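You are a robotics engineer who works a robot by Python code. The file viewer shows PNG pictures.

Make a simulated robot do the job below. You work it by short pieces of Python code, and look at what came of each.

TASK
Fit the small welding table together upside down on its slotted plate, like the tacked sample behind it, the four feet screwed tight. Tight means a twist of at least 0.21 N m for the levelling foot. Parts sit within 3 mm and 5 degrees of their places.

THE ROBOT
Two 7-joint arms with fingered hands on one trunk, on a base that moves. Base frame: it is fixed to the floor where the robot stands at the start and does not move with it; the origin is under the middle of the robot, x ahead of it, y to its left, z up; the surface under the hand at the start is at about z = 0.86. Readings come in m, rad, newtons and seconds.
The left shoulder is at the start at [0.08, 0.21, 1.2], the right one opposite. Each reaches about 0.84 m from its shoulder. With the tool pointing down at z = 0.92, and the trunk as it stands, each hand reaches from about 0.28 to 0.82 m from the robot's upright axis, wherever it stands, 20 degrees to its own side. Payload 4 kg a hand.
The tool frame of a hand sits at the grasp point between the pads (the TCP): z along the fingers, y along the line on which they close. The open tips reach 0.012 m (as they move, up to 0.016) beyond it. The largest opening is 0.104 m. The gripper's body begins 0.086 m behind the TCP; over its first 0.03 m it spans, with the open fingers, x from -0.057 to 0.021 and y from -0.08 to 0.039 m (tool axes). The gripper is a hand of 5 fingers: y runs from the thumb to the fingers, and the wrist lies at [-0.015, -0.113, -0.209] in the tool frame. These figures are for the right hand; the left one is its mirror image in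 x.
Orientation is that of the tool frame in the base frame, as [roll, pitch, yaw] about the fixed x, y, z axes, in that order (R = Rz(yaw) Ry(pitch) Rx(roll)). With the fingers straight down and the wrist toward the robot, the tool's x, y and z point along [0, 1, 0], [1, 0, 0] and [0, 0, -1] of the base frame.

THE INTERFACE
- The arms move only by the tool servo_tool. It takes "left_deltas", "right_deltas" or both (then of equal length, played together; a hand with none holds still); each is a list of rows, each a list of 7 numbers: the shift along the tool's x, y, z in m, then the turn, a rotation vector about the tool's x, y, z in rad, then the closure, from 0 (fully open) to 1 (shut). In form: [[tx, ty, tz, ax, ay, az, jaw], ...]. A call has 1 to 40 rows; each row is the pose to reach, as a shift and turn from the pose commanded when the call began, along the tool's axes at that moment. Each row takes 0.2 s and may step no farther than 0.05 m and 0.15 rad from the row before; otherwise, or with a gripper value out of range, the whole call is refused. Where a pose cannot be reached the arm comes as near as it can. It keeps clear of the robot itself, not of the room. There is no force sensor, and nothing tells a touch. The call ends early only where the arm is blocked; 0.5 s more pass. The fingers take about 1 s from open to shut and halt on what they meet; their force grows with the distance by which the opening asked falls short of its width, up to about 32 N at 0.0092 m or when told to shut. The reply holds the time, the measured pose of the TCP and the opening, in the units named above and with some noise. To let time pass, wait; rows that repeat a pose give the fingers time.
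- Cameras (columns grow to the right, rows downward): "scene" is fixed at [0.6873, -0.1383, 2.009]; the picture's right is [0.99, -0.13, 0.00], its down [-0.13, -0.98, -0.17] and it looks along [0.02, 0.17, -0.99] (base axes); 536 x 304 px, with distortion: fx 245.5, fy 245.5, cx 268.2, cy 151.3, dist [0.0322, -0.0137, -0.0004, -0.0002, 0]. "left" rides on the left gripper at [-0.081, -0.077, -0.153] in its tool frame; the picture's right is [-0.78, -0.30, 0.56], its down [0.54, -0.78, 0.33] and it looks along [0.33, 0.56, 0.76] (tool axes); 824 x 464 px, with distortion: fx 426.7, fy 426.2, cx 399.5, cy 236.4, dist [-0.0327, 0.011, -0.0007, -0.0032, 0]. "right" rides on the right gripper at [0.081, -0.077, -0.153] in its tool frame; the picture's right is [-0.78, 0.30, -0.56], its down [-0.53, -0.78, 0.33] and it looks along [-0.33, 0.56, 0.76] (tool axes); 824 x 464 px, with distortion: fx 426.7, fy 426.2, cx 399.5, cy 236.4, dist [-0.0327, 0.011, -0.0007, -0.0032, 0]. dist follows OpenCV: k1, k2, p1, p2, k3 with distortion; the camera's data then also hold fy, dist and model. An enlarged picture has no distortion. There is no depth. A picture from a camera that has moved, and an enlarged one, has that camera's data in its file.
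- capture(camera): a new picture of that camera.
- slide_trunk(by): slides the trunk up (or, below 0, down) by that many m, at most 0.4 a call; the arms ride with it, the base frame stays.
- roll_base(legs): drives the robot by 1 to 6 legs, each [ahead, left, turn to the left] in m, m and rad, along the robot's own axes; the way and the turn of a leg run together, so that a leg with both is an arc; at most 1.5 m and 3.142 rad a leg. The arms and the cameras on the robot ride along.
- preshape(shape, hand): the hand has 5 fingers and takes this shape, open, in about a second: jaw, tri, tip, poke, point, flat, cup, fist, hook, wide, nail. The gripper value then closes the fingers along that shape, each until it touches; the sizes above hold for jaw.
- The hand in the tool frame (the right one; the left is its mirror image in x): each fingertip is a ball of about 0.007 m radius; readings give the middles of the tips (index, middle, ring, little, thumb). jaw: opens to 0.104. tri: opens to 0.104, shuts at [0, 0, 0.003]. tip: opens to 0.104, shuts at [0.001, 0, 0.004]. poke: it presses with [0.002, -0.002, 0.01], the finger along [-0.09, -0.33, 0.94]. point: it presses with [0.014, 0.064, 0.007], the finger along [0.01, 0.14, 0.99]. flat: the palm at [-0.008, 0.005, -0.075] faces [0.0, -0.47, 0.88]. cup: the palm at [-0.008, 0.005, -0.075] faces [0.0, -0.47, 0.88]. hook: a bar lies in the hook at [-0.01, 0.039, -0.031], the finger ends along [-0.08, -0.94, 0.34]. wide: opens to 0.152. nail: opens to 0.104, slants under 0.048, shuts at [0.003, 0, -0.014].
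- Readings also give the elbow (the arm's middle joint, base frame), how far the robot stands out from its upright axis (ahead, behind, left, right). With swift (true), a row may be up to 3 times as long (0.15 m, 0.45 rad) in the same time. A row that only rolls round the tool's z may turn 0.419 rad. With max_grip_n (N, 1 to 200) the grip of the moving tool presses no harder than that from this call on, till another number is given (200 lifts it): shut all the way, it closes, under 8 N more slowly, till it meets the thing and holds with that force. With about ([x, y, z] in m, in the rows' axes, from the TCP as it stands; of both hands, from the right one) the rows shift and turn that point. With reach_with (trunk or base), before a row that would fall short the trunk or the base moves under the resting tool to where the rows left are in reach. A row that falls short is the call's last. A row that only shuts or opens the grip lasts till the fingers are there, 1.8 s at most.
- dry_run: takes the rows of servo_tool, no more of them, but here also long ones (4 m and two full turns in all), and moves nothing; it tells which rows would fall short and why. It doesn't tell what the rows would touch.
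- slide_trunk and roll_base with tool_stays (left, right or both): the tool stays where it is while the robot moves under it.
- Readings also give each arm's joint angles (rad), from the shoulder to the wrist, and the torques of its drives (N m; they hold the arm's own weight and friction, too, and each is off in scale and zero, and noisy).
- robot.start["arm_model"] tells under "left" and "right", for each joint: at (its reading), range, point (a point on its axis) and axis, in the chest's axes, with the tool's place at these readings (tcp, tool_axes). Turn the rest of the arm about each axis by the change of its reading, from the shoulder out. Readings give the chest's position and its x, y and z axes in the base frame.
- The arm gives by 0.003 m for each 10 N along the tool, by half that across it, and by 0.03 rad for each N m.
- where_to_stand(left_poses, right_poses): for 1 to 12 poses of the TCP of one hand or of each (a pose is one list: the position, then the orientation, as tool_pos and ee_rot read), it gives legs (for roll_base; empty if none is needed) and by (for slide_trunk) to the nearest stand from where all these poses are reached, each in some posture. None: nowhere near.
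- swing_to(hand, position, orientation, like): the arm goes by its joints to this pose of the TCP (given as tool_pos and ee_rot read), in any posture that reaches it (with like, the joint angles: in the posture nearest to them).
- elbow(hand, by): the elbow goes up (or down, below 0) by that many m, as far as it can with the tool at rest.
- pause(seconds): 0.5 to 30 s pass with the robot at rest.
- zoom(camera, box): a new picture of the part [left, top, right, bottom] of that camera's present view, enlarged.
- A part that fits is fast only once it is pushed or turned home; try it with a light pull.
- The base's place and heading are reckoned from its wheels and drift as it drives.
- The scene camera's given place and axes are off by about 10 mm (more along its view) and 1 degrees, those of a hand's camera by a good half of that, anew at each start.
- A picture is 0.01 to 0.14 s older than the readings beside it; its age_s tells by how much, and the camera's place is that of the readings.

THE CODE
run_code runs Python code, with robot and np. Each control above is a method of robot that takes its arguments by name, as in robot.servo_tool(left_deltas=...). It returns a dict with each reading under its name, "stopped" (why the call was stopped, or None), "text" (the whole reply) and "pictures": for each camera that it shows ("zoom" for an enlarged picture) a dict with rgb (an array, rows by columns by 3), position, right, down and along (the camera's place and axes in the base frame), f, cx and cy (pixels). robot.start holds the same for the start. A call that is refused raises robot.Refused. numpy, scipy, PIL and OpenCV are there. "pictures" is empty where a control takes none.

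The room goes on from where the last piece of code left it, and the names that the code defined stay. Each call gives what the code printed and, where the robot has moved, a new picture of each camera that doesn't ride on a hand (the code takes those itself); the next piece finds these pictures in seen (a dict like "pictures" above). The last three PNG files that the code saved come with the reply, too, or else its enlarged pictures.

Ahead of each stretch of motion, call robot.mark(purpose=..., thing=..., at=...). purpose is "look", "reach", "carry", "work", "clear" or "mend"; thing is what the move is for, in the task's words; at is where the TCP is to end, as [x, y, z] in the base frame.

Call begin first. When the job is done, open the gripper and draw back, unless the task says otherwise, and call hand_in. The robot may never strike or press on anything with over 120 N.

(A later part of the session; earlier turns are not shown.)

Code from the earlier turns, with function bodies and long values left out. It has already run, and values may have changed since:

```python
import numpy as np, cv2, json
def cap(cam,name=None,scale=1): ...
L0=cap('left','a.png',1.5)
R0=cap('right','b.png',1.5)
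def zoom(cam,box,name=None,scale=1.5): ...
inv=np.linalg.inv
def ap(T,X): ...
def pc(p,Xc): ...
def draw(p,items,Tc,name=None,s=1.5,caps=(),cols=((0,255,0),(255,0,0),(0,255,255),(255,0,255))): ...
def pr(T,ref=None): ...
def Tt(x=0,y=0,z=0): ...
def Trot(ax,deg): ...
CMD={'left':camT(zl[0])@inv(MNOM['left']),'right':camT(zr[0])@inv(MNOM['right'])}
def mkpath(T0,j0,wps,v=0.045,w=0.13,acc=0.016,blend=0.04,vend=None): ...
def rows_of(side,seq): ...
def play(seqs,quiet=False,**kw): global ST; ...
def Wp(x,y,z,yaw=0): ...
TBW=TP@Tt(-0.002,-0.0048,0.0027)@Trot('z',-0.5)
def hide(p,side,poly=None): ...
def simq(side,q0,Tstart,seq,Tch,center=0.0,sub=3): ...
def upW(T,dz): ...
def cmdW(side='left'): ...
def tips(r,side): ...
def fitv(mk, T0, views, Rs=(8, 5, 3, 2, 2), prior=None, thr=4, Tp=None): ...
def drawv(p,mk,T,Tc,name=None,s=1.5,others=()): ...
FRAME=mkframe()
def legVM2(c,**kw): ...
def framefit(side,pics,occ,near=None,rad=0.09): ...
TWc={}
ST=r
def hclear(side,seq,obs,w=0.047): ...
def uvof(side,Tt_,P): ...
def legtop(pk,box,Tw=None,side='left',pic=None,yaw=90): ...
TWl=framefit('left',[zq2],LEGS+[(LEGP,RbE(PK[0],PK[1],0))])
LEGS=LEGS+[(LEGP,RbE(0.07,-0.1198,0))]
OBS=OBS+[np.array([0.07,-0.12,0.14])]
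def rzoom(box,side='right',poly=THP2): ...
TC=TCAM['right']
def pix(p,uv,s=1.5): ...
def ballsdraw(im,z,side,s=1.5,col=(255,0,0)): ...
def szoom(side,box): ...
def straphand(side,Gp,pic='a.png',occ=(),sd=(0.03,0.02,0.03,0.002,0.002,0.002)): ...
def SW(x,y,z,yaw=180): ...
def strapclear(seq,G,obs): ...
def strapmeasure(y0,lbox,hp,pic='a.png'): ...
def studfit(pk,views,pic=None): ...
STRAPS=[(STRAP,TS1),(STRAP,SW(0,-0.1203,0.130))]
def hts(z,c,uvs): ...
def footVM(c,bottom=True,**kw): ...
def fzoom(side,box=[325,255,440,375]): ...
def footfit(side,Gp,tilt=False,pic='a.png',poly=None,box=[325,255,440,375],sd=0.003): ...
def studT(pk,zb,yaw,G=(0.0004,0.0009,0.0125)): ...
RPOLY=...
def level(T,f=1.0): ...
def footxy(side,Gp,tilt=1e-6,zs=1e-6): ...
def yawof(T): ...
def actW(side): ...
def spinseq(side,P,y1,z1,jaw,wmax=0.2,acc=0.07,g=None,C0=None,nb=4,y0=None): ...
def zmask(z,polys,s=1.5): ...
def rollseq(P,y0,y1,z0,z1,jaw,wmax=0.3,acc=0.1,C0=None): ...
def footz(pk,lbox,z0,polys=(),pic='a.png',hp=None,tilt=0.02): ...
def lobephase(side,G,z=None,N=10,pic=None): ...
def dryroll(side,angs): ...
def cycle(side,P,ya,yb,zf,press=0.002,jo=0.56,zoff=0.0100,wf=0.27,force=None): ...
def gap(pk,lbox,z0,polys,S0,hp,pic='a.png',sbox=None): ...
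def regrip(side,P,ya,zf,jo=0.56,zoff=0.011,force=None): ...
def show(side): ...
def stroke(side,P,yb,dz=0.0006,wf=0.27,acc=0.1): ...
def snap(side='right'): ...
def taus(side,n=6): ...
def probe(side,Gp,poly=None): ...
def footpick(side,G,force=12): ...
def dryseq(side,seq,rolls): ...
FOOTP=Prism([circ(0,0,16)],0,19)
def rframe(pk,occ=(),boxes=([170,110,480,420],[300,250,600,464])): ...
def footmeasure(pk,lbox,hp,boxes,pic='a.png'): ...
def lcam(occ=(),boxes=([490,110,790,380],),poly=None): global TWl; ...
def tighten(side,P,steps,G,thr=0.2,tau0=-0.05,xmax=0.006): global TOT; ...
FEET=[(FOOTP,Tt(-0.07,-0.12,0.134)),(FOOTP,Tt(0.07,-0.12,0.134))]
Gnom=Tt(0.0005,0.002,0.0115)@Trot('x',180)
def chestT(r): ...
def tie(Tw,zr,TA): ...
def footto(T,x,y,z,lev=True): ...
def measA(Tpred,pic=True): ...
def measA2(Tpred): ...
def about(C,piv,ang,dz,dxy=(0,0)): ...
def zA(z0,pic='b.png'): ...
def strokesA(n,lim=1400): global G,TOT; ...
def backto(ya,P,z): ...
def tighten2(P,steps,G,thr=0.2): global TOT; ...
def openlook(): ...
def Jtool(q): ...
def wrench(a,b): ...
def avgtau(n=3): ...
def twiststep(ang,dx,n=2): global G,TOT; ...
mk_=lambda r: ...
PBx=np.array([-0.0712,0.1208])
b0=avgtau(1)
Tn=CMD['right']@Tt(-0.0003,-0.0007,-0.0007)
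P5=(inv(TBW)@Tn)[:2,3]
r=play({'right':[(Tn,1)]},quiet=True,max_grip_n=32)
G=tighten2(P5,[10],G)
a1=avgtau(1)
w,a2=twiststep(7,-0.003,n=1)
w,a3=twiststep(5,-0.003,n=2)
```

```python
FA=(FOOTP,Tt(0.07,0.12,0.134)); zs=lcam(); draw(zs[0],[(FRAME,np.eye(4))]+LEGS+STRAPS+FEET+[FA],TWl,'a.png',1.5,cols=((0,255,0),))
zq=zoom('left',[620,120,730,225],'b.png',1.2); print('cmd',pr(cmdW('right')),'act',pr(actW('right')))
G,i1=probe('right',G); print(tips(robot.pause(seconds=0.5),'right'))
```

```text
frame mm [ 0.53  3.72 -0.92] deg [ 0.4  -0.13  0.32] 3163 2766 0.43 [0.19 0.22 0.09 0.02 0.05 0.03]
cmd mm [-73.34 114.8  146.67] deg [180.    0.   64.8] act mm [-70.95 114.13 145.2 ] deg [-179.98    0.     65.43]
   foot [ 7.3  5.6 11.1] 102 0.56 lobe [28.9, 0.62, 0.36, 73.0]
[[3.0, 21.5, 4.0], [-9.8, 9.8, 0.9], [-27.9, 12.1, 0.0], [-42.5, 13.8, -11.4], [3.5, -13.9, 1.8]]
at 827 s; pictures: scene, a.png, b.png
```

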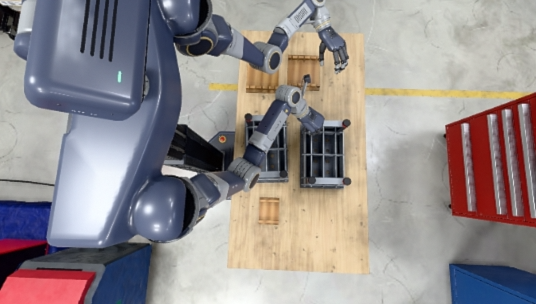

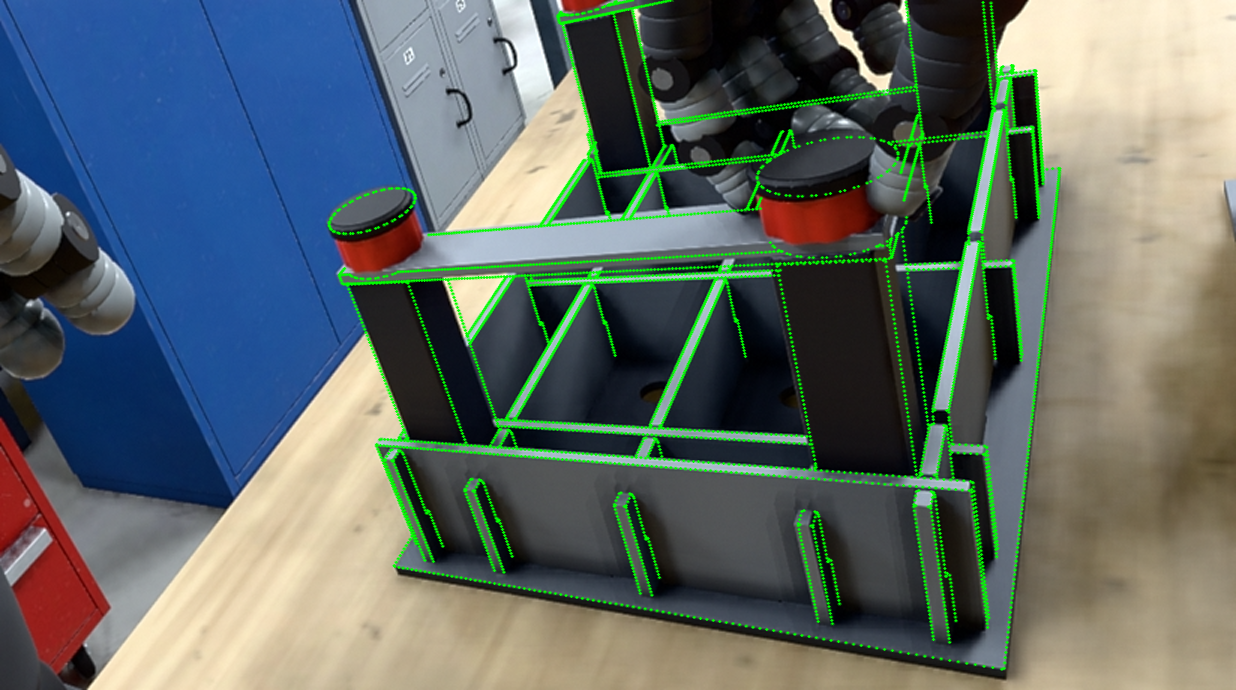

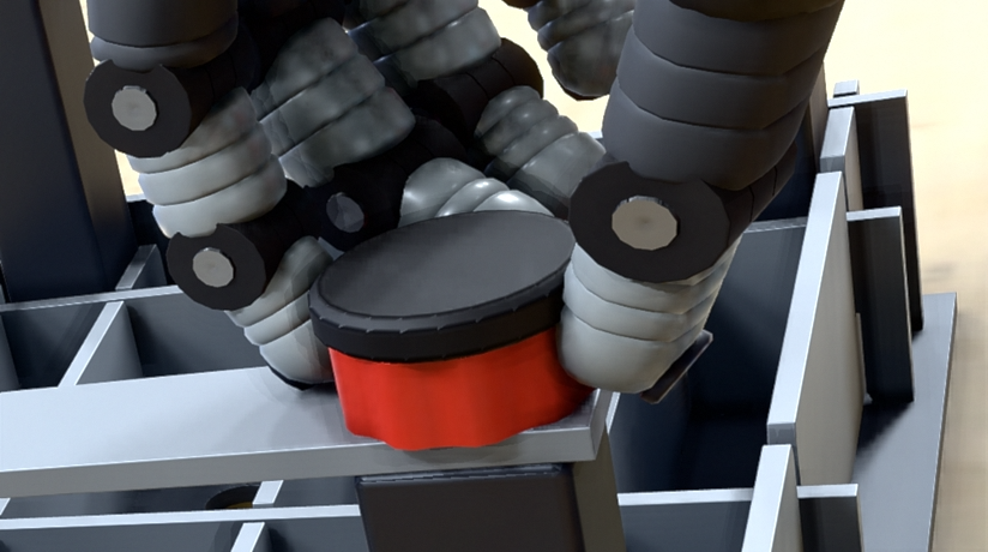

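```python
Tg=TBW@Wp(PBx[0]+0.0003,PBx[1]-0.0005,0.1466,-25)
robot.mark(purpose='mend',thing='levelling foot',at=[float(v) for v in Tg[:3,3]])
r=play({'right':[(CMD['right']@Tt(0.002,0,0),0.58),(Tg,0.58)]},quiet=True); show('right'); G=openlook(); b1=avgtau(2)
for a in (a1,a2,a3): wrench(a,b1)
wrench(b1,b0);
```

```text
t 827.7 yaw -25 err mm [-0.28  3.69 -0.9 ] deg [-0.21  0.    0.25] q [-0.73  0.57 -0.38  1.06 -0.45 -1.56  1.51] tau [2.71, 11.52, 1.09, 6.63, -0.72, -0.22, -0.08] tips y [31.3, 29.7, 26.8, 29.4, -31.7] None
foot in hand mm [ 0.68  1.99 13.35] deg [-180.    0.    0.] 121 104 0.49 [0.   0.   0.   0.04 0.05 0.09]
lobe (np.float64(29.0), np.float64(0.47), np.float64(0.07), 83) W phase (falls=tighter) 17.7 foot W [-67.9 118.8 146.2]
   dtau [ 0.56  0.58  0.26  0.21 -0.27  0.06  0.09] F [ 0.2  1.2 -0.5] M [0.003 0.    0.078] sdMz 0.041 res [ 0.07 -0.04 -0.01  0.03  0.    0.   -0.  ] de [-5.7  6.4 -7.  -1.6 -1.5  0.8]
   dtau [ 0.46  0.08  0.3   0.65 -0.15 -0.38  0.15] F [-1.3 -0.5 -2.2] M [0.023 0.002 0.228] sdMz 0.041 res [ 0.18 -0.35  0.07  0.21  0.01  0.   -0.  ] de [-2.7  3.3 -7.7  0.5 -1.4  0.8]
   dtau [ 1.    0.71  0.27  0.51 -0.42 -0.03  0.2 ] F [ 0.2  1.4 -1.3] M [0.004 0.001 0.204] sdMz 0.041 res [ 0.25 -0.25 -0.11  0.14  0.    0.    0.  ] de [ -0.7   1.3 -10.8   0.1  -1.3   1.4]
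   dtau [ 0.06  0.87  0.07  0.17  0.05 -0.1  -0.03] F [-0.5 -0.4 -1. ] M [ 0.049 -0.001 -0.014] sdMz 0.041 res [ 0.18  0.7   0.1  -0.06  0.02 -0.   -0.  ] de [ 3.7 -0.8  2.5  0.6  1.  -0.8]
at 829 s; pictures: scene, a.png
```

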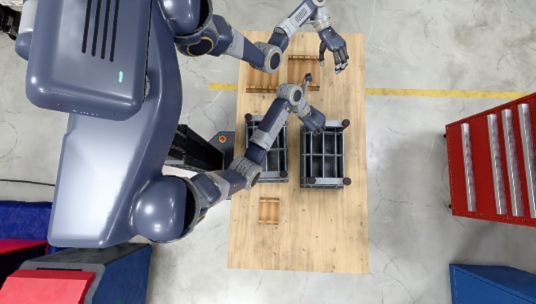

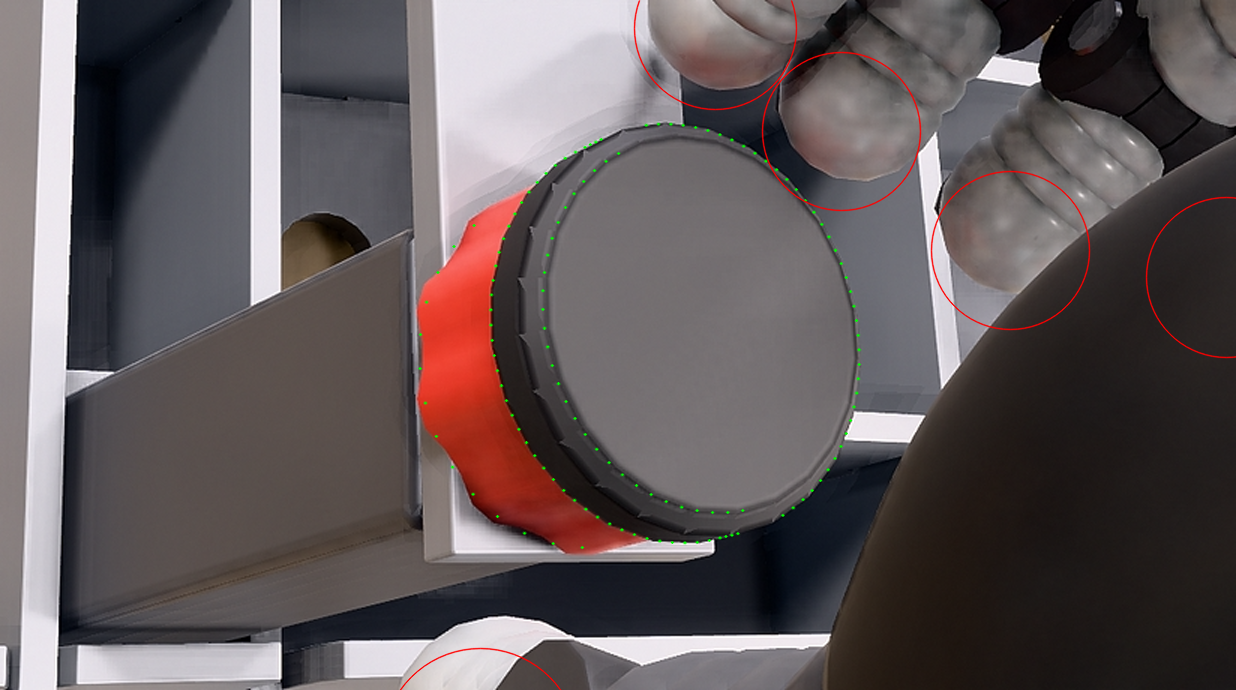

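```python
zs=lcam(); draw(zs[0],[(FRAME,np.eye(4))]+LEGS+STRAPS+FEET+[FA],TWl,'a.png',1.5,cols=((0,255,0),))
zB=zoom('left',[600,150,780,330]); zA_=zoom('left',[450,170,600,310])
occ=STRAPS+[(FRAME,np.eye(4))]+FEET+[FA]
zr=rframe((-0.03,0.08),boxes=([170,110,480,420],[200,250,450,464])); Tw=TWc['right']
zrB=hide(zoom('right',[220,280,400,464]),'right',RPOLY); zrA=hide(zoom('right',[230,60,420,240]),'right',RPOLY)
TB=studfit((-0.07,0.12),[dict(pics=[zB],T=TWl,occ=occ),dict(pics=[zrB],T=Tw,occ=occ)])
TA2=studfit((0.07,0.12),[dict(pics=[zA_],T=TWl,occ=occ),dict(pics=[zrA],T=Tw,occ=occ)])
print('foot B right cam',pr(Tw@inv(TC)@G))
draw(zr[0],[(FRAME,np.eye(4))]+LEGS+STRAPS+FEET+[FA],Tw,'b.png',1.5,cols=((0,255,0),)); drawv(zB,legVM2,TB,TWl,'c.png',1.5);
```

```text
frame mm [ 0.47  3.67 -0.94] deg [ 0.39 -0.13  0.31] 3087 2671 0.44 [0.2  0.25 0.1  0.02 0.05 0.04]
frame mm [ 3.58  0.25 -1.09] deg [-0.02 -0.07  0.66] 2225 1915 0.39 [0.29 0.37 0.16 0.03 0.02 0.05]
leg mm [-69.73 120.12  -0.03] deg [ 0.05  0.22 91.56] 182 169 0.29 stud top [-69.61 120.69 146.97]
leg mm [ 69.99 119.58  -0.  ] deg [ 0.24 -0.41 93.19] 160 149 0.48 stud top [ 70.67 118.57 146.99]
foot B right cam mm [-69.99 118.59 134.05] deg [-0.02  0.17 64.16]
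at 829 s; pictures: a.png, b.png, c.png
```

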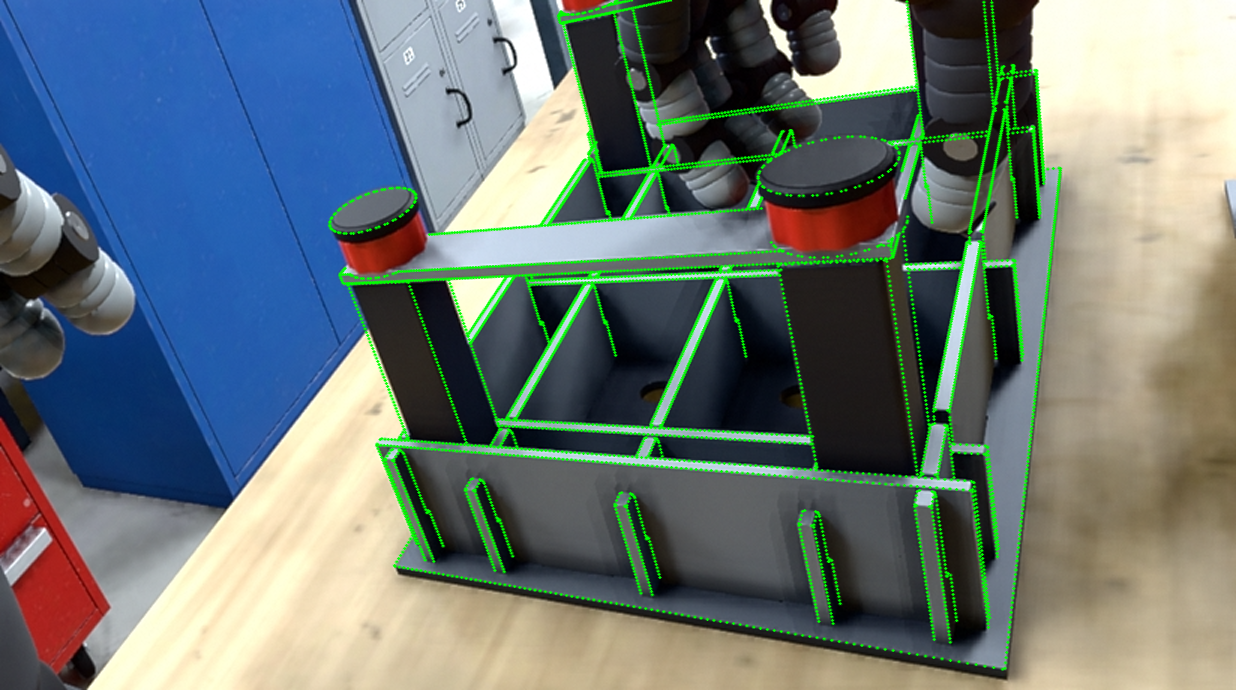

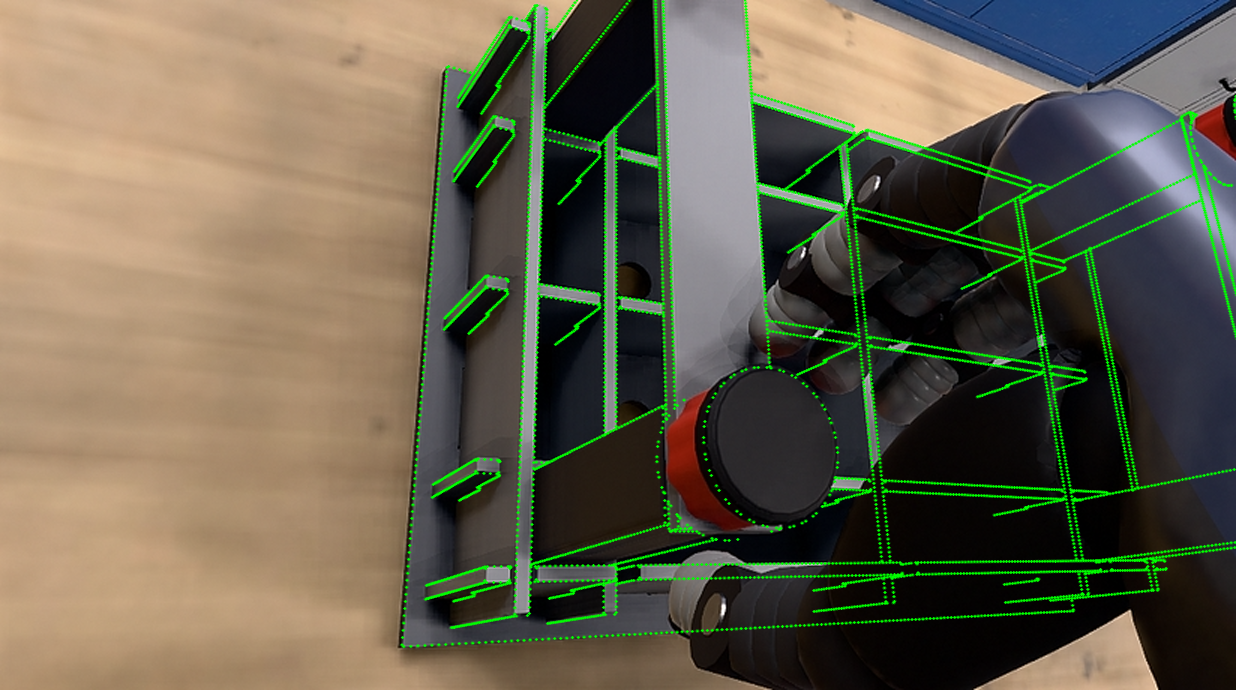

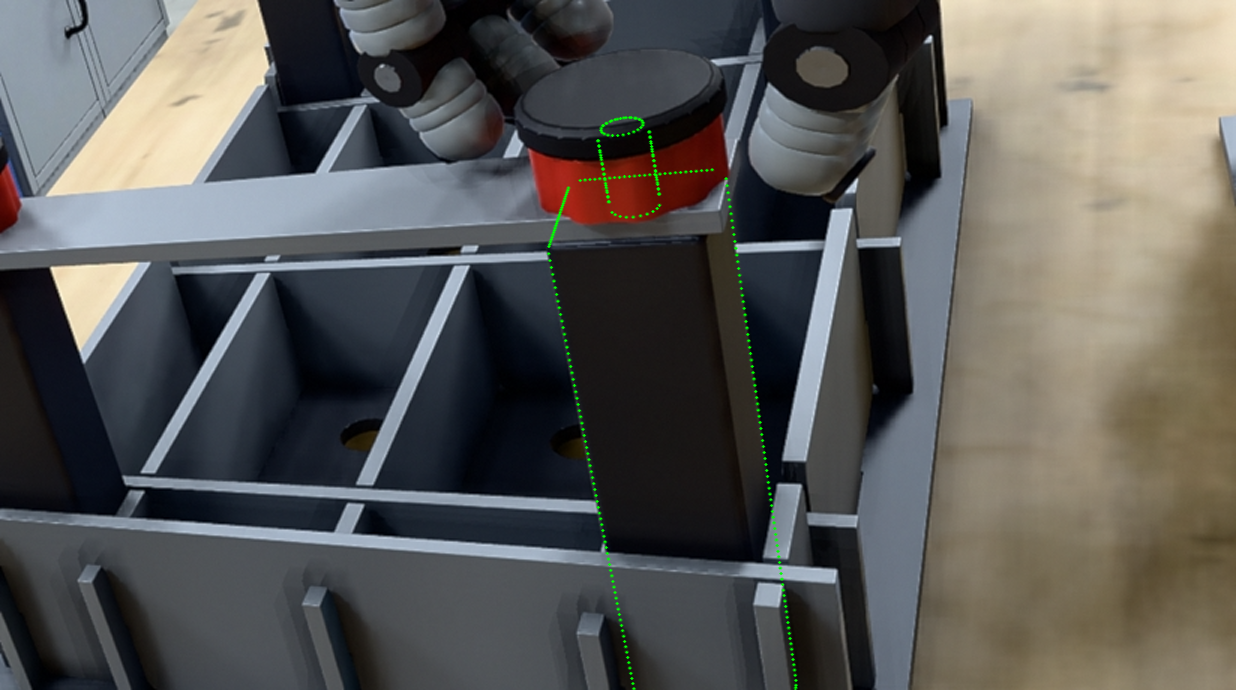

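```python
sB=rollseq(PBx,-25,102.5,0,0.1462,0.56,wmax=0.37,acc=0.13); sB[-1]=(sB[-1][0],0.62); sB[-2]=(sB[-2][0],0.59)
txt=robot.dry_run(right_deltas=rows_of('right',sB))['text']; assert txt.startswith('every'),txt
out=simq('right',ST['right_joint angles'],CMD['right'],sB,chestT(ST),center=0.1); print([np.round(o[1][3],2) for o in out[::2]])
robot.mark(purpose='work',thing='levelling foot',at=[float(v) for v in sB[-1][0][:3,3]])
r=play({'right':sB},quiet=True); show('right'); G=openlook(); b0=avgtau(1)
```

```text
[array([-0.32, -0.12,  0.33]), array([-0.35, -0.16,  0.31]), array([-0.35, -0.18,  0.31]), array([-0.29, -0.18,  0.33]), array([-0.26, -0.18,  0.34])]
t 831.8 yaw 102 err mm [-2.18 -2.09  0.6 ] deg [ 0.09 -0.34  0.2 ] q [-0.2   0.66 -0.57  0.97  0.93 -1.28 -1.22] tau [3.08, 11.63, 2.62, 6.46, 0.98, 0.13, -0.1] tips y [26.7, 26.7, 27.5, 28.9, -27.8] None
foot in hand mm [ 0.98  0.93 11.38] deg [180.   0.  -0.] 102 89 0.43 [0.   0.   0.   0.04 0.05 0.08]
lobe (np.float64(12.9), np.float64(0.49), np.float64(0.06), 83) W phase (falls=tighter) 17.4 foot W [-68.8 117.8 146.2]
at 832 s; pictures: scene, a.png
```

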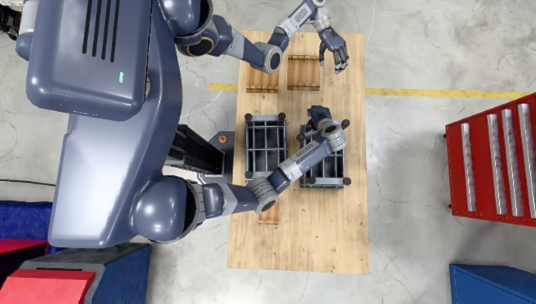

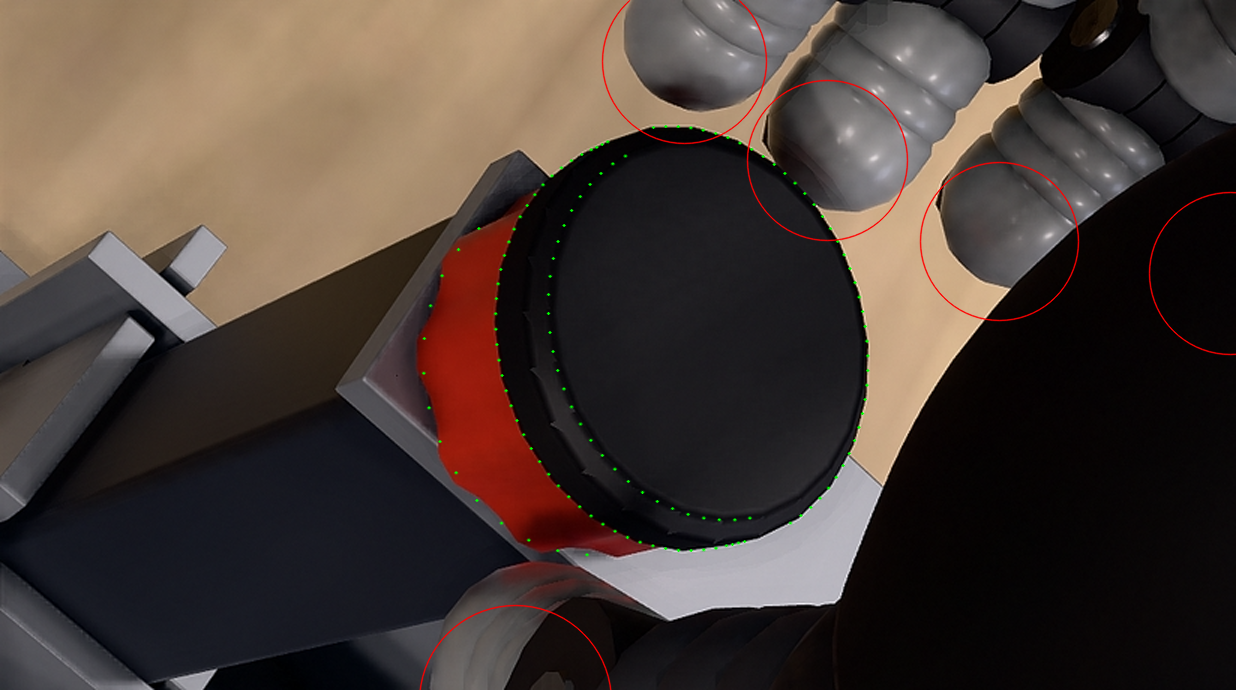

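```python
Tn=CMD['right']@Tt(0,-0.0012,-0.0003); P5=(inv(TBW)@Tn)[:2,3]
r=play({'right':[(Tn,0.63),(Tn,1)]},quiet=True,max_grip_n=32); show('right'); print(tips(r,'right')); G,i1=probe('right',Gnom)
G=tighten2(P5,[10],G); a1=avgtau(0); w=wrench(a1,b0)
th=tips(ST,'right')
if abs(G[0,3])<0.003 and th[0][0]<9: w,a2=twiststep(7,-0.0025,n=1)
```

```text
t 834.2 yaw 102 err mm [-0.91 -0.14 -0.3 ] deg [-0.15 -0.11  0.2 ] q [-0.2   0.65 -0.57  0.98  0.94 -1.28 -1.22] tau [2.74, 14.2, 2.99, 6.95, 1.05, 0.23, -0.03] tips y [20.9, 19.3, 13.2, 16.3, -16.7] None
[[2.7, 20.9, 3.3], [-12.3, 19.3, 3.1], [-28.4, 13.2, 0.0], [-42.0, 16.3, -12.9], [-1.3, -16.7, 2.1]]
   foot [-0.8  5.2 11.3] 81 0.51 lobe [10.8, 0.61, 0.3, 66.0]
TOT 1661 t 835.3 yaw 92 err mm [-1.59  0.31 -0.53] deg [-0.21 -0.17  0.01] q [-0.18  0.58 -0.56  1.08  0.84 -1.21 -1.03] tau [3.91, 13.53, 3.02, 6.94, 0.69, 0.43, -0.03] tips y [20.9, 19.3, 13.2, 16.3, -16.2] None
   tips [[2.7, 20.9, 3.3], [-12.3, 19.3, 3.1], [-28.4, 13.2, 0.0], [-42.0, 16.3, -12.9], [-3.9, -16.2, 1.7]]
   foot [-2.4  5.9 12.2] 72 0.51 lobe [35.1, 0.48, 0.43, 79.0]
   dtau [ 1.    1.82  0.57  0.3  -0.23  0.2   0.05] F [-1.2 -1.4 -1.8] M [0.022 0.001 0.115] sdMz 0.041 res [-0.02  0.66 -0.13 -0.08 -0.   -0.    0.  ] de [-5.2  3.  -3.4  0.5  2.4 -1.2]
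t 836.2 yaw 86 err mm [-0.07  0.67 -1.03] deg [-0.21  0.23 -0.51] q [-0.18  0.55 -0.56  1.12  0.78 -1.17 -0.91] tau [4.23, 13.98, 3.33, 6.86, -0.03, 1.35, 0.06] tips y [19.4, 19.3, 13.2, 16.3, -16.2] None
   tips [[4.1, 19.4, 4.6], [-10.7, 19.3, 4.2], [-28.4, 13.2, 0.0], [-42.0, 16.3, -12.9], [-3.9, -16.2, 1.7]]
   foot [-1.6  5.5 11.9] 76 0.59 lobe [29.0, 0.48, 0.45, 83.0]
   dtau [ 1.28  2.17  0.94  0.17 -0.76  1.    0.12] F [-4.5  0.7  0.8] M [ 0.083 -0.007  0.352] sdMz 0.042 res [-0.42  0.51 -0.25  0.31 -0.05 -0.    0.  ] de [ -4.2  10.  -12.5   2.    2.7  -1.6]
at 837 s; pictures: scene, a.png
```

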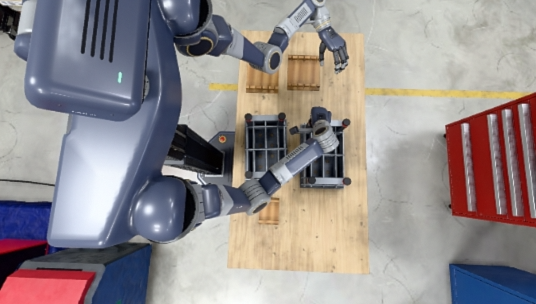

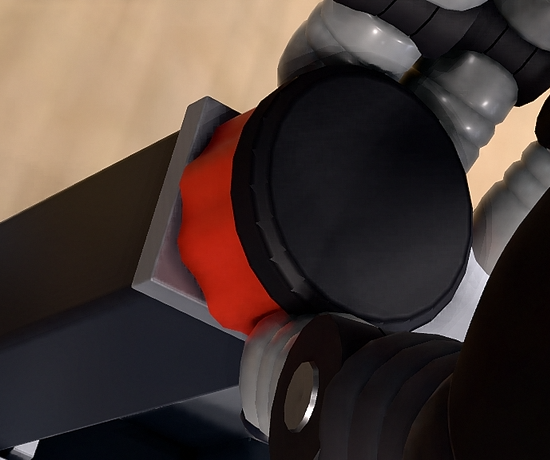

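```python
w,a3=twiststep(6,-0.002,n=1)
```

```text
t 837.3 yaw 79 err mm [ 0.37 -0.42  0.87] deg [-0.44 -0.17 -0.73] q [-0.18  0.51 -0.55  1.17  0.71 -1.13 -0.8 ] tau [4.2, 13.21, 3.54, 6.88, 0.2, 1.26, 0.11] tips y [19.7, 17.7, 13.2, 16.3, -15.2] None
   tips [[4.9, 19.7, 3.9], [-11.0, 17.7, 2.9], [-28.4, 13.2, 0.0], [-42.0, 16.3, -12.9], [-4.4, -15.2, 2.0]]
   foot [ 0.3  4.7 10.9] 87 0.58 lobe [27.5, 0.52, 0.38, 83.0]
   dtau [ 1.08  1.2   1.    0.29 -0.57  0.85  0.22] F [-3.4  1.   0.5] M [ 0.049 -0.007  0.423] sdMz 0.042 res [-0.37 -0.18 -0.11  0.35 -0.04  0.    0.  ] de [ -9.7   2.5 -13.8   2.1   2.   -0.5]
at 838 s; pictures: scene, a.png
```

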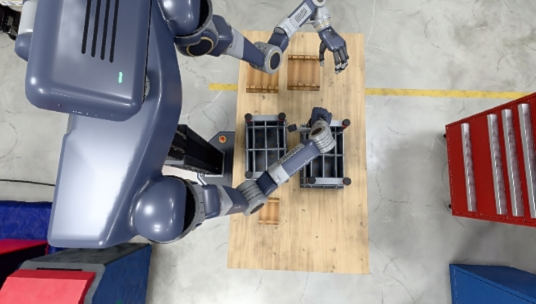

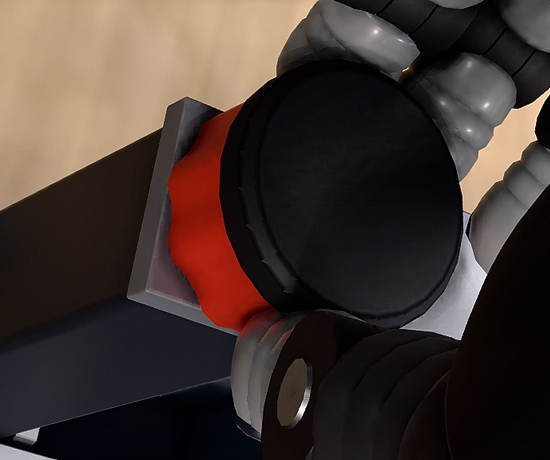

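```python
Tn=CMD['right']@Tt(0.003,0,0)
Tpk=TBW@Wp(-0.01,-0.33,0.23,45)@Trot('x',-32)@Trot('y',18)
robot.mark(purpose='clear',thing='levelling foot',at=[float(v) for v in Tpk[:3,3]])
r=play({'right':[(CMD['right'],0.56)]},quiet=True); show('right'); G=openlook()
C0=CMD['right']
wps=[(upW(C0,0.065),0.5),(TBW@Wp(-0.02,-0.12,0.24,55)@Trot('x',-12)@Trot('y',7),0.3),(Tpk,0.0)]
sq=mkpath(C0,0.56,wps)
out=simq('right',ST['right_joint angles'],C0,sq,chestT(ST),center=0.1)
for (T,j),(q,Pj) in list(zip(sq,out))[::3]+[(sq[-1],out[-1])]: print(np.round((inv(TBW)@T)[:3,3],3),np.round(q,2),'elbow',np.round(Pj[3],3),'wrist',np.round(Pj[5],3))
print(hclear('right',sq,list(OBS[:4])+[np.array([x,y,0.14]) for x in(-0.07,0.07) for y in(-0.12,0.12)][:1]+[np.array([0.07,y,0.14]) for y in(-0.12,0.12)],w=0.104))
print(robot.dry_run(right_deltas=rows_of('right',sq))['text'][:300])
```

```text
t 839.3 yaw 79 err mm [-3.53  0.84 -1.53] deg [-0.32 -0.52  0.19] q [-0.18  0.51 -0.55  1.18  0.7  -1.13 -0.78] tau [2.89, 10.49, 2.15, 6.78, 0.75, 0.39, -0.06] tips y [29.4, 29.1, 29.7, 30.9, -31.3] None
foot in hand mm [ 4.83  1.4  12.66] deg [180.   0.   0.] 117 101 0.48 [0.   0.   0.   0.04 0.04 0.08]
lobe (np.float64(29.4), np.float64(0.49), np.float64(0.06), 83) W phase (falls=tighter) 13.9 foot W [-67.2 119.7 147.3]
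[-0.066  0.12   0.155] [-0.18  0.53 -0.56  1.19  0.7  -1.15 -0.76] elbow [-0.296 -0.191  0.324] wrist [-0.072  0.005  0.365]
[-0.057  0.072  0.217] [-0.01  0.5  -0.56  1.42  0.72 -1.32 -0.7 ] elbow [-0.303 -0.214  0.321] wrist [-0.072 -0.051  0.421]
[-0.033 -0.051  0.232] [ 0.33  0.37 -0.47  1.56  0.84 -1.42 -0.83] elbow [-0.347 -0.245  0.306] wrist [-0.073 -0.193  0.419]
[-0.017 -0.175  0.237] [ 0.64  0.39 -0.36  1.45  1.07 -1.53 -1.05] elbow [-0.358 -0.269  0.308] wrist [-0.08  -0.339  0.398]
[-0.012 -0.297  0.232] [ 0.86  0.57 -0.29  1.02  1.33 -1.66 -1.35] elbow [-0.34  -0.32   0.329] wrist [-0.092 -0.489  0.349]
[-0.01 -0.33  0.23] [ 0.91  0.66 -0.29  0.84  1.4  -1.69 -1.43] elbow [-0.331 -0.341  0.343] wrist [-0.095 -0.527  0.335]
[0.07  0.071 0.074 0.066 0.075 0.061 0.055 0.061 0.071 0.085 0.103 0.127 0.155 0.173 0.181]
every row is in reach
right fingertips at the last pose, as now bent (base frame): [[0.891, -0.326, 1.111], [0.904, -0.339, 1.106], [0.913, -0.352, 1.105], [0.922, -0.368, 1.112], [0.853, -0.36, 1.078]]
at 839 s; pictures: scene, a.png
```

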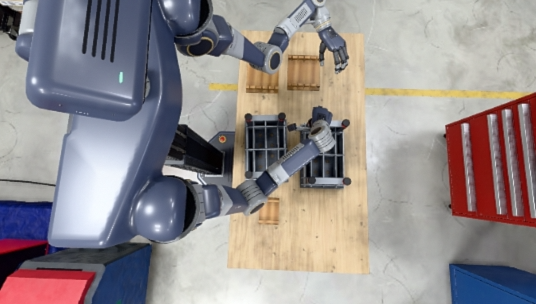

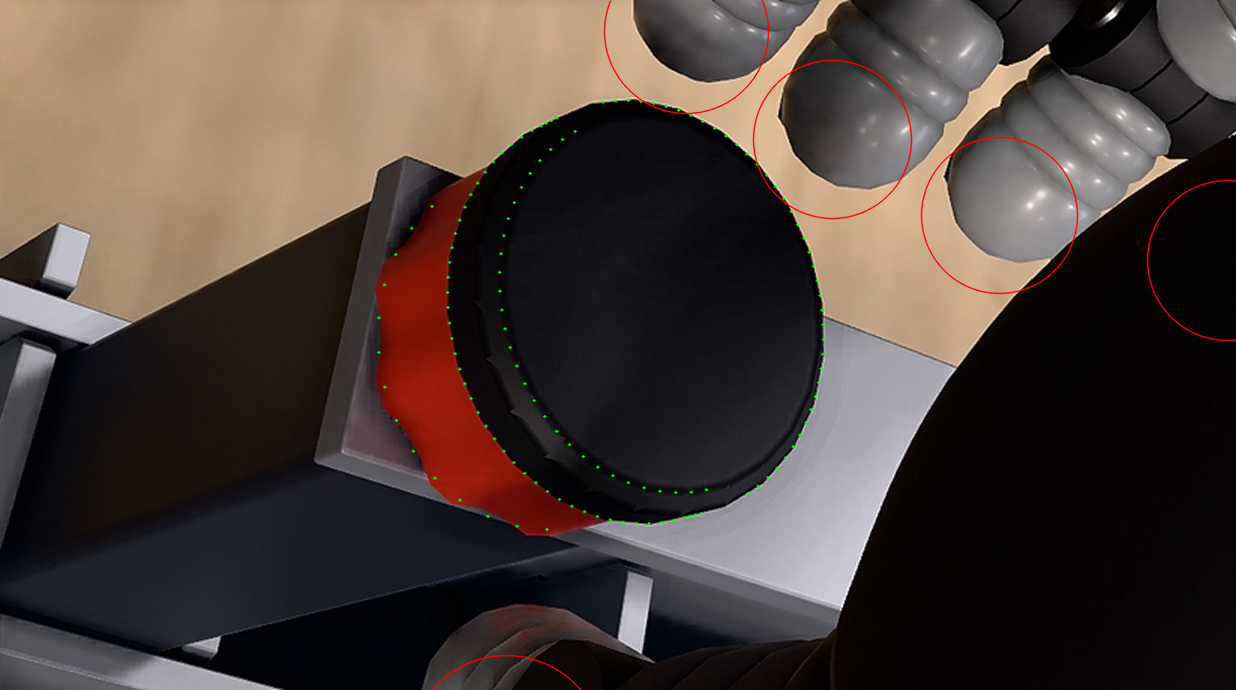

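```python
r=play({'right':sq})
FEET.append(FA) if len(FEET)==3 else None
ALL=[(FRAME,np.eye(4))]+LEGS+STRAPS+FEET
p=cap('right','a.png')
zs=lcam(boxes=([470,50,790,380],)); draw(zs[0],ALL,TWl,'b.png',1.7,cols=((0,255,0),))
z=zoom('scene',[225,95,375,200],'c.png',2)
```

```text
t 843.2 right rows 15 err mm [-1.15  0.55  2.09] deg [-0.3   0.08 -0.24] open 0.0985 elbowW [-0.318 -0.32   0.339] q [0.771, 0.641, -0.002, 0.843, 1.22, -1.766, -1.457] chest 1.4592
frame mm [-0.36  3.31 -0.52] deg [ 0.37 -0.13  0.34] 3415 3089 0.41 [0.2  0.26 0.1  0.02 0.06 0.04]
at 843 s; pictures: scene, a.png, b.png, c.png
```

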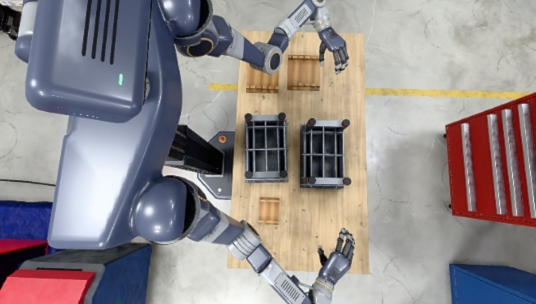

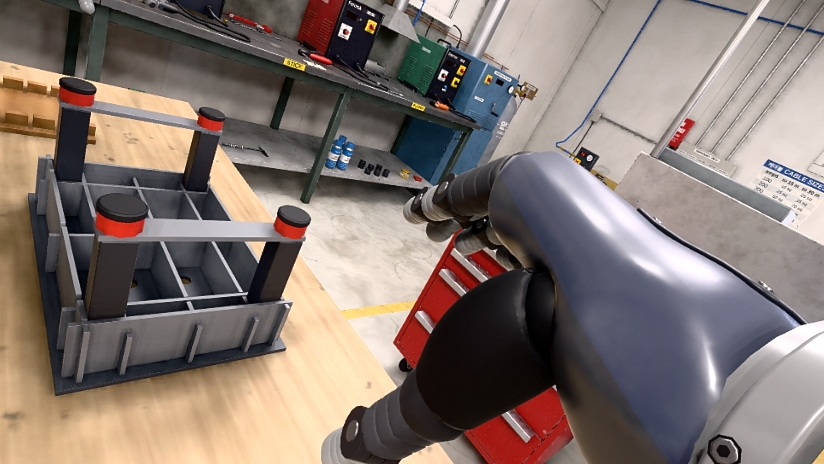

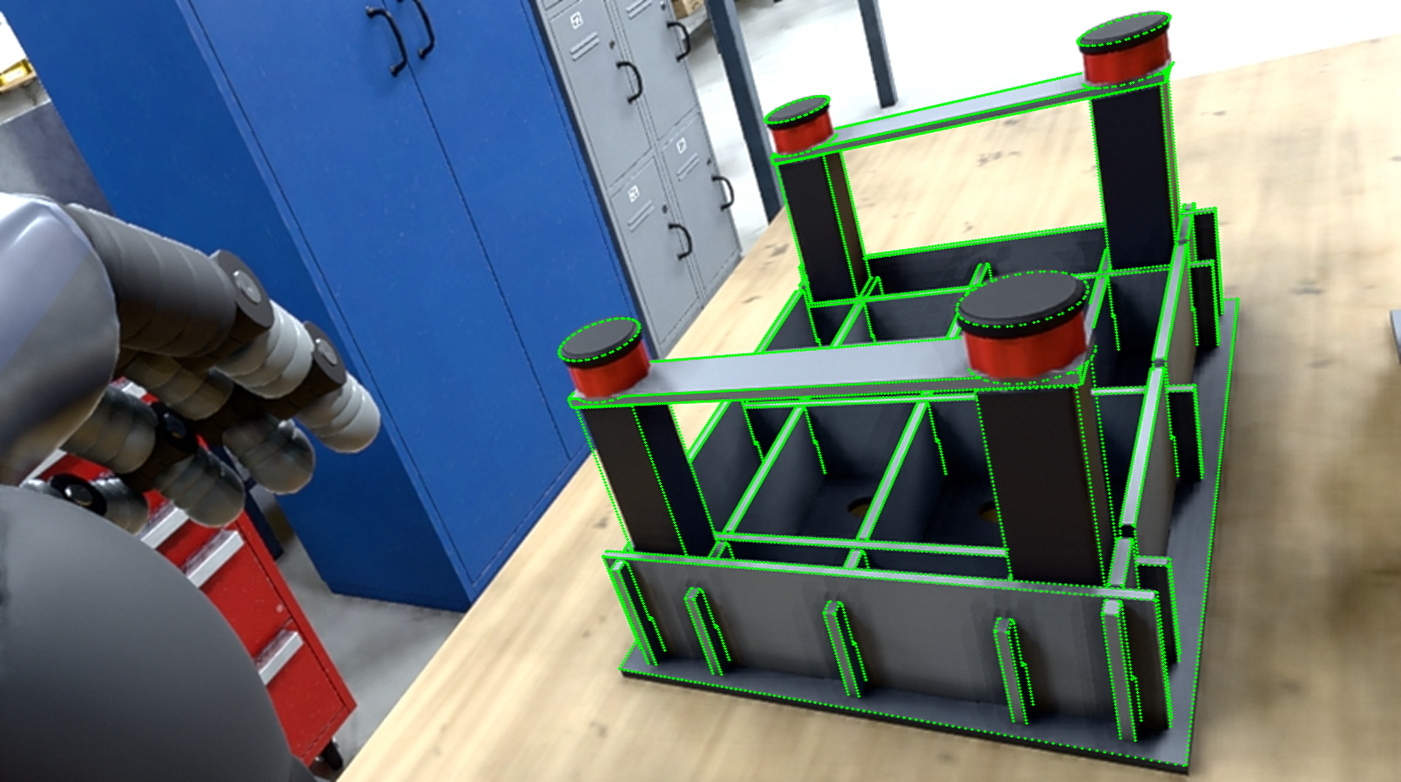

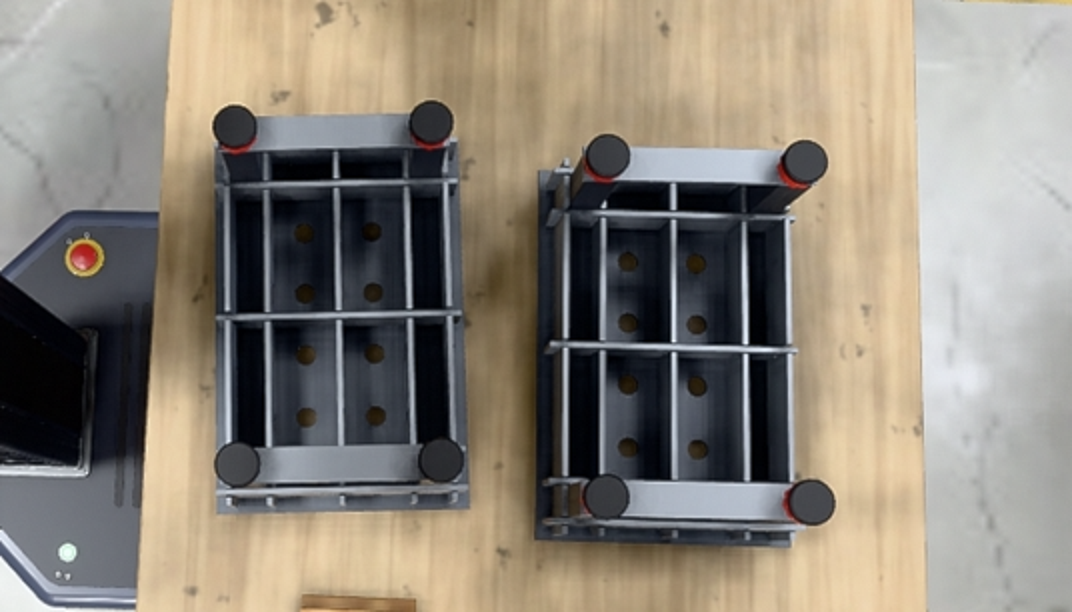

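```python
zr=[zoom('right',[10,60,330,410])]
Tw=framefit('right',zr,LEGS+STRAPS+FEET); draw(zr[0],ALL,Tw,'a.png',1.8,cols=((0,255,0),))
for (x,y) in ((0.07,0.12),(-0.07,0.12),(-0.07,-0.12),(0.07,-0.12)):
    vs=[]
    for side,Tc,ref in (('left',TWl,L0),('right',Tw,R0)):
        u=pc(ref,ap(inv(Tc),np.array([[x,y,0.14]])))[0]; b=[int(u[0]-62),int(max(u[1]-38,0)),int(u[0]+62),int(u[1]+38)]
        vs.append(dict(pics=[zoom(side,b)],T=Tc))
    T0=Tt(x,y,0.134); T,info=fitv(footVM,T0,vs,Rs=(10,6,4,3,2),prior=np.array([0.05,0.05,1e-6,1,1,1]),Tp=T0); print((x,y),pr(T),info['n'],info['inl'])
z=zoom('right',[40,180,310,400],'b.png',1.6)
z=zoom('scene',[215,20,385,290],'c.png',2)
```

```text
frame mm [-0.82  1.72  0.05] deg [0.17 0.01 0.73] 3343 2989 0.34 [0.15 0.25 0.09 0.02 0.05 0.03]
(0.07, 0.12) mm [ 69.89 119.87 135.23] deg [ 0.07 -0.79 -0.  ] 225 162
(-0.07, 0.12) mm [-69.36 120.99 134.74] deg [ 2.29 -0.4  -0.01] 177 134
(-0.07, -0.12) mm [ -69.97 -121.25  134.78] deg [-2.35  0.12 -0.  ] 198 139
(0.07, -0.12) mm [  70.81 -119.02  134.95] deg [ 1.11 -1.56 -0.02] 227 142
at 843 s; pictures: a.png, b.png, c.png
```

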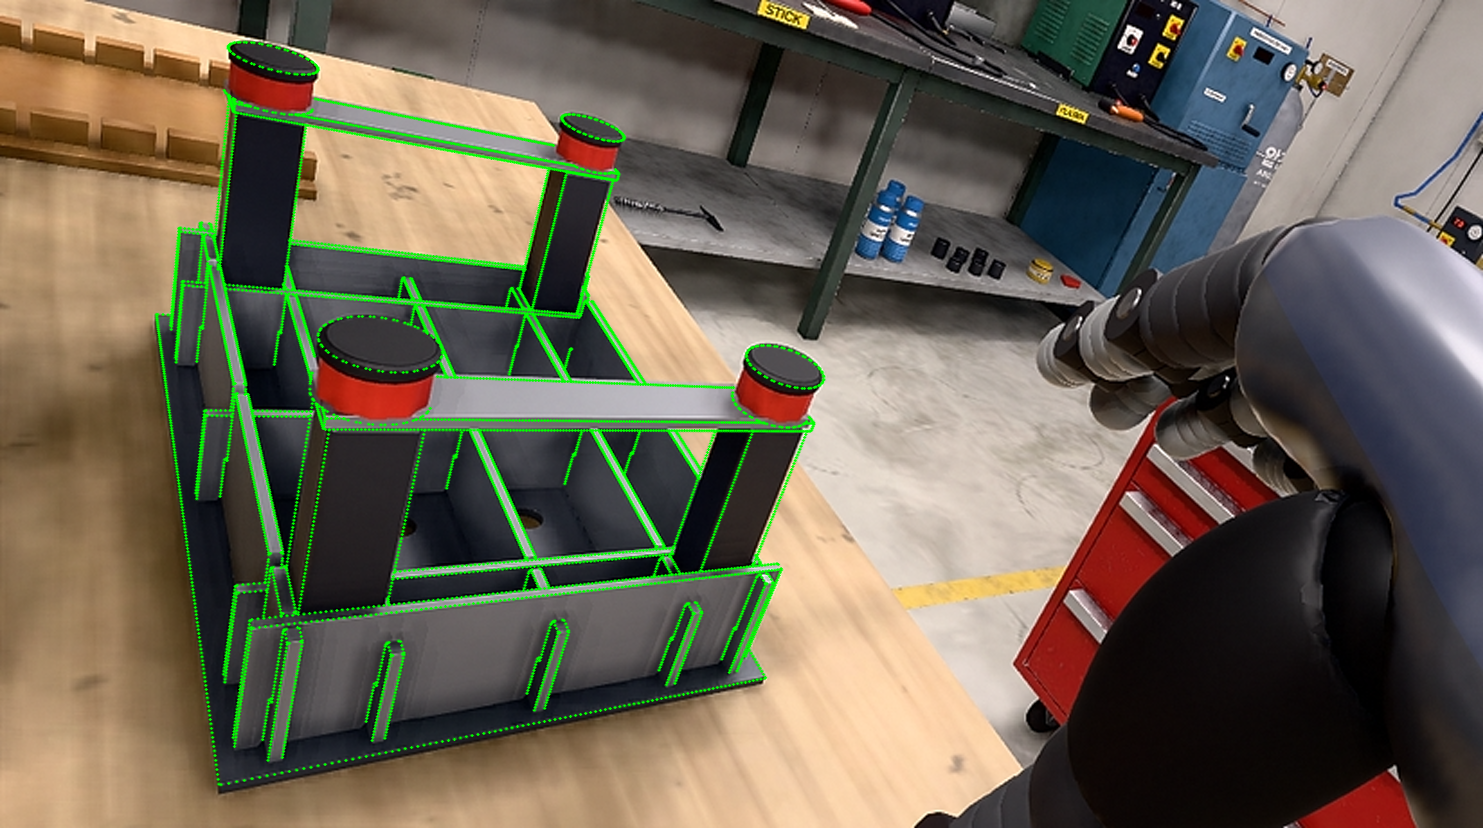

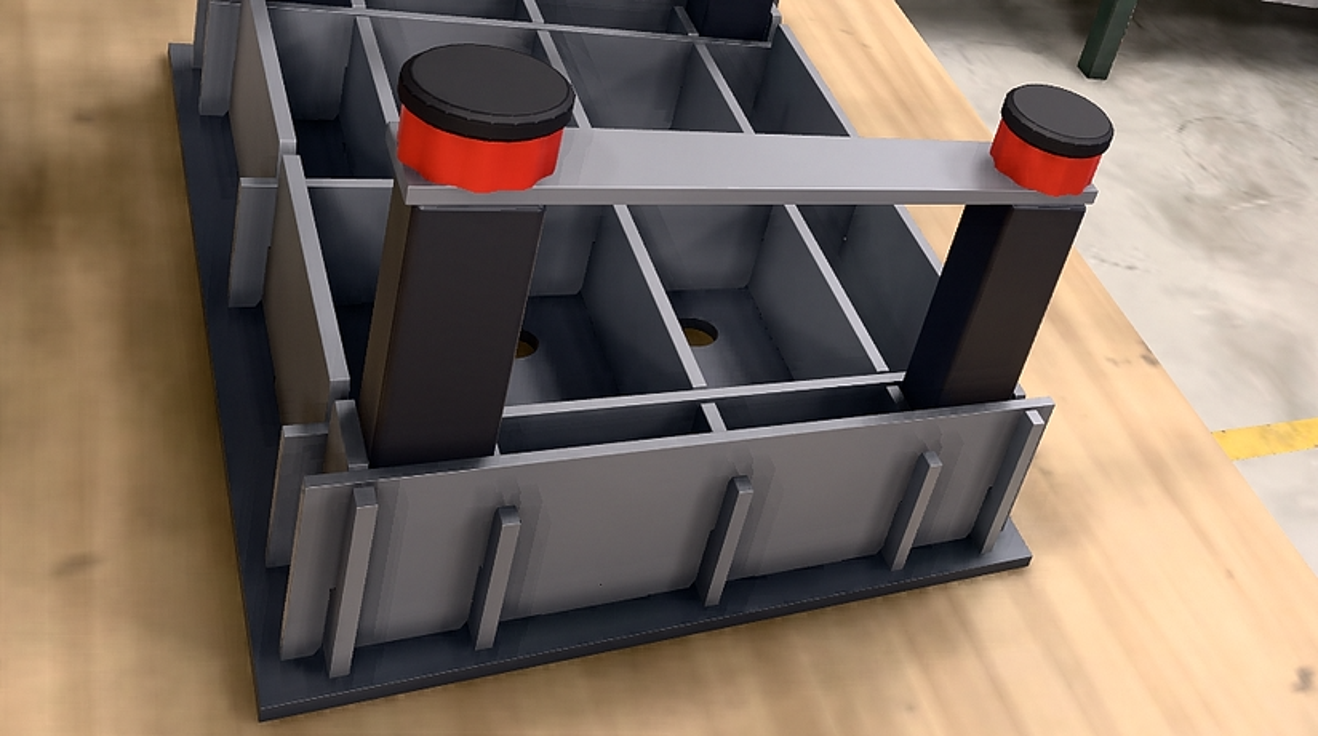

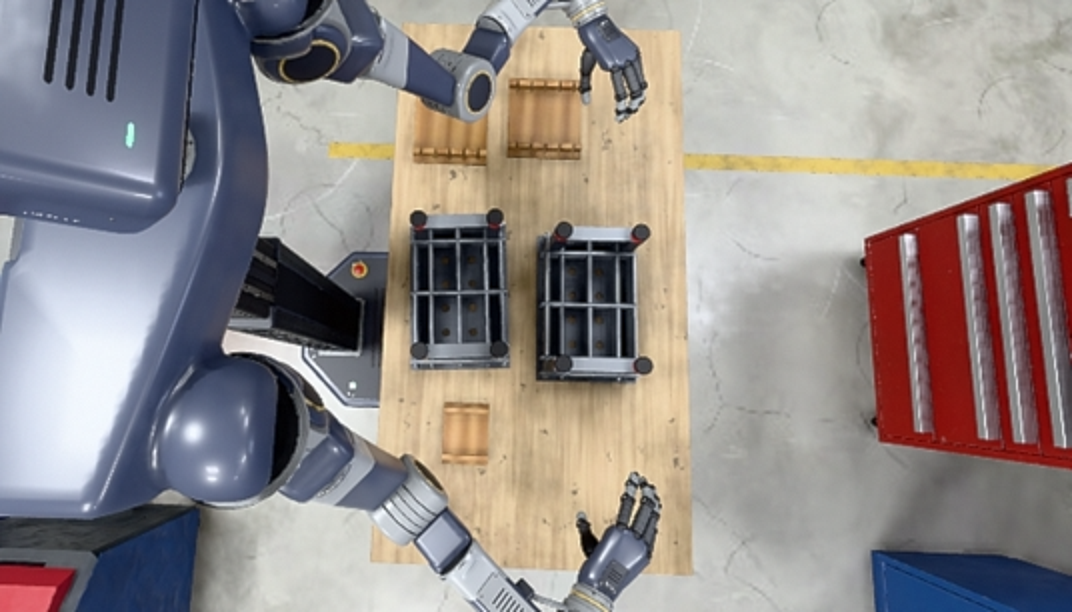

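Request:
hand_in()

```text
Handed in.
```

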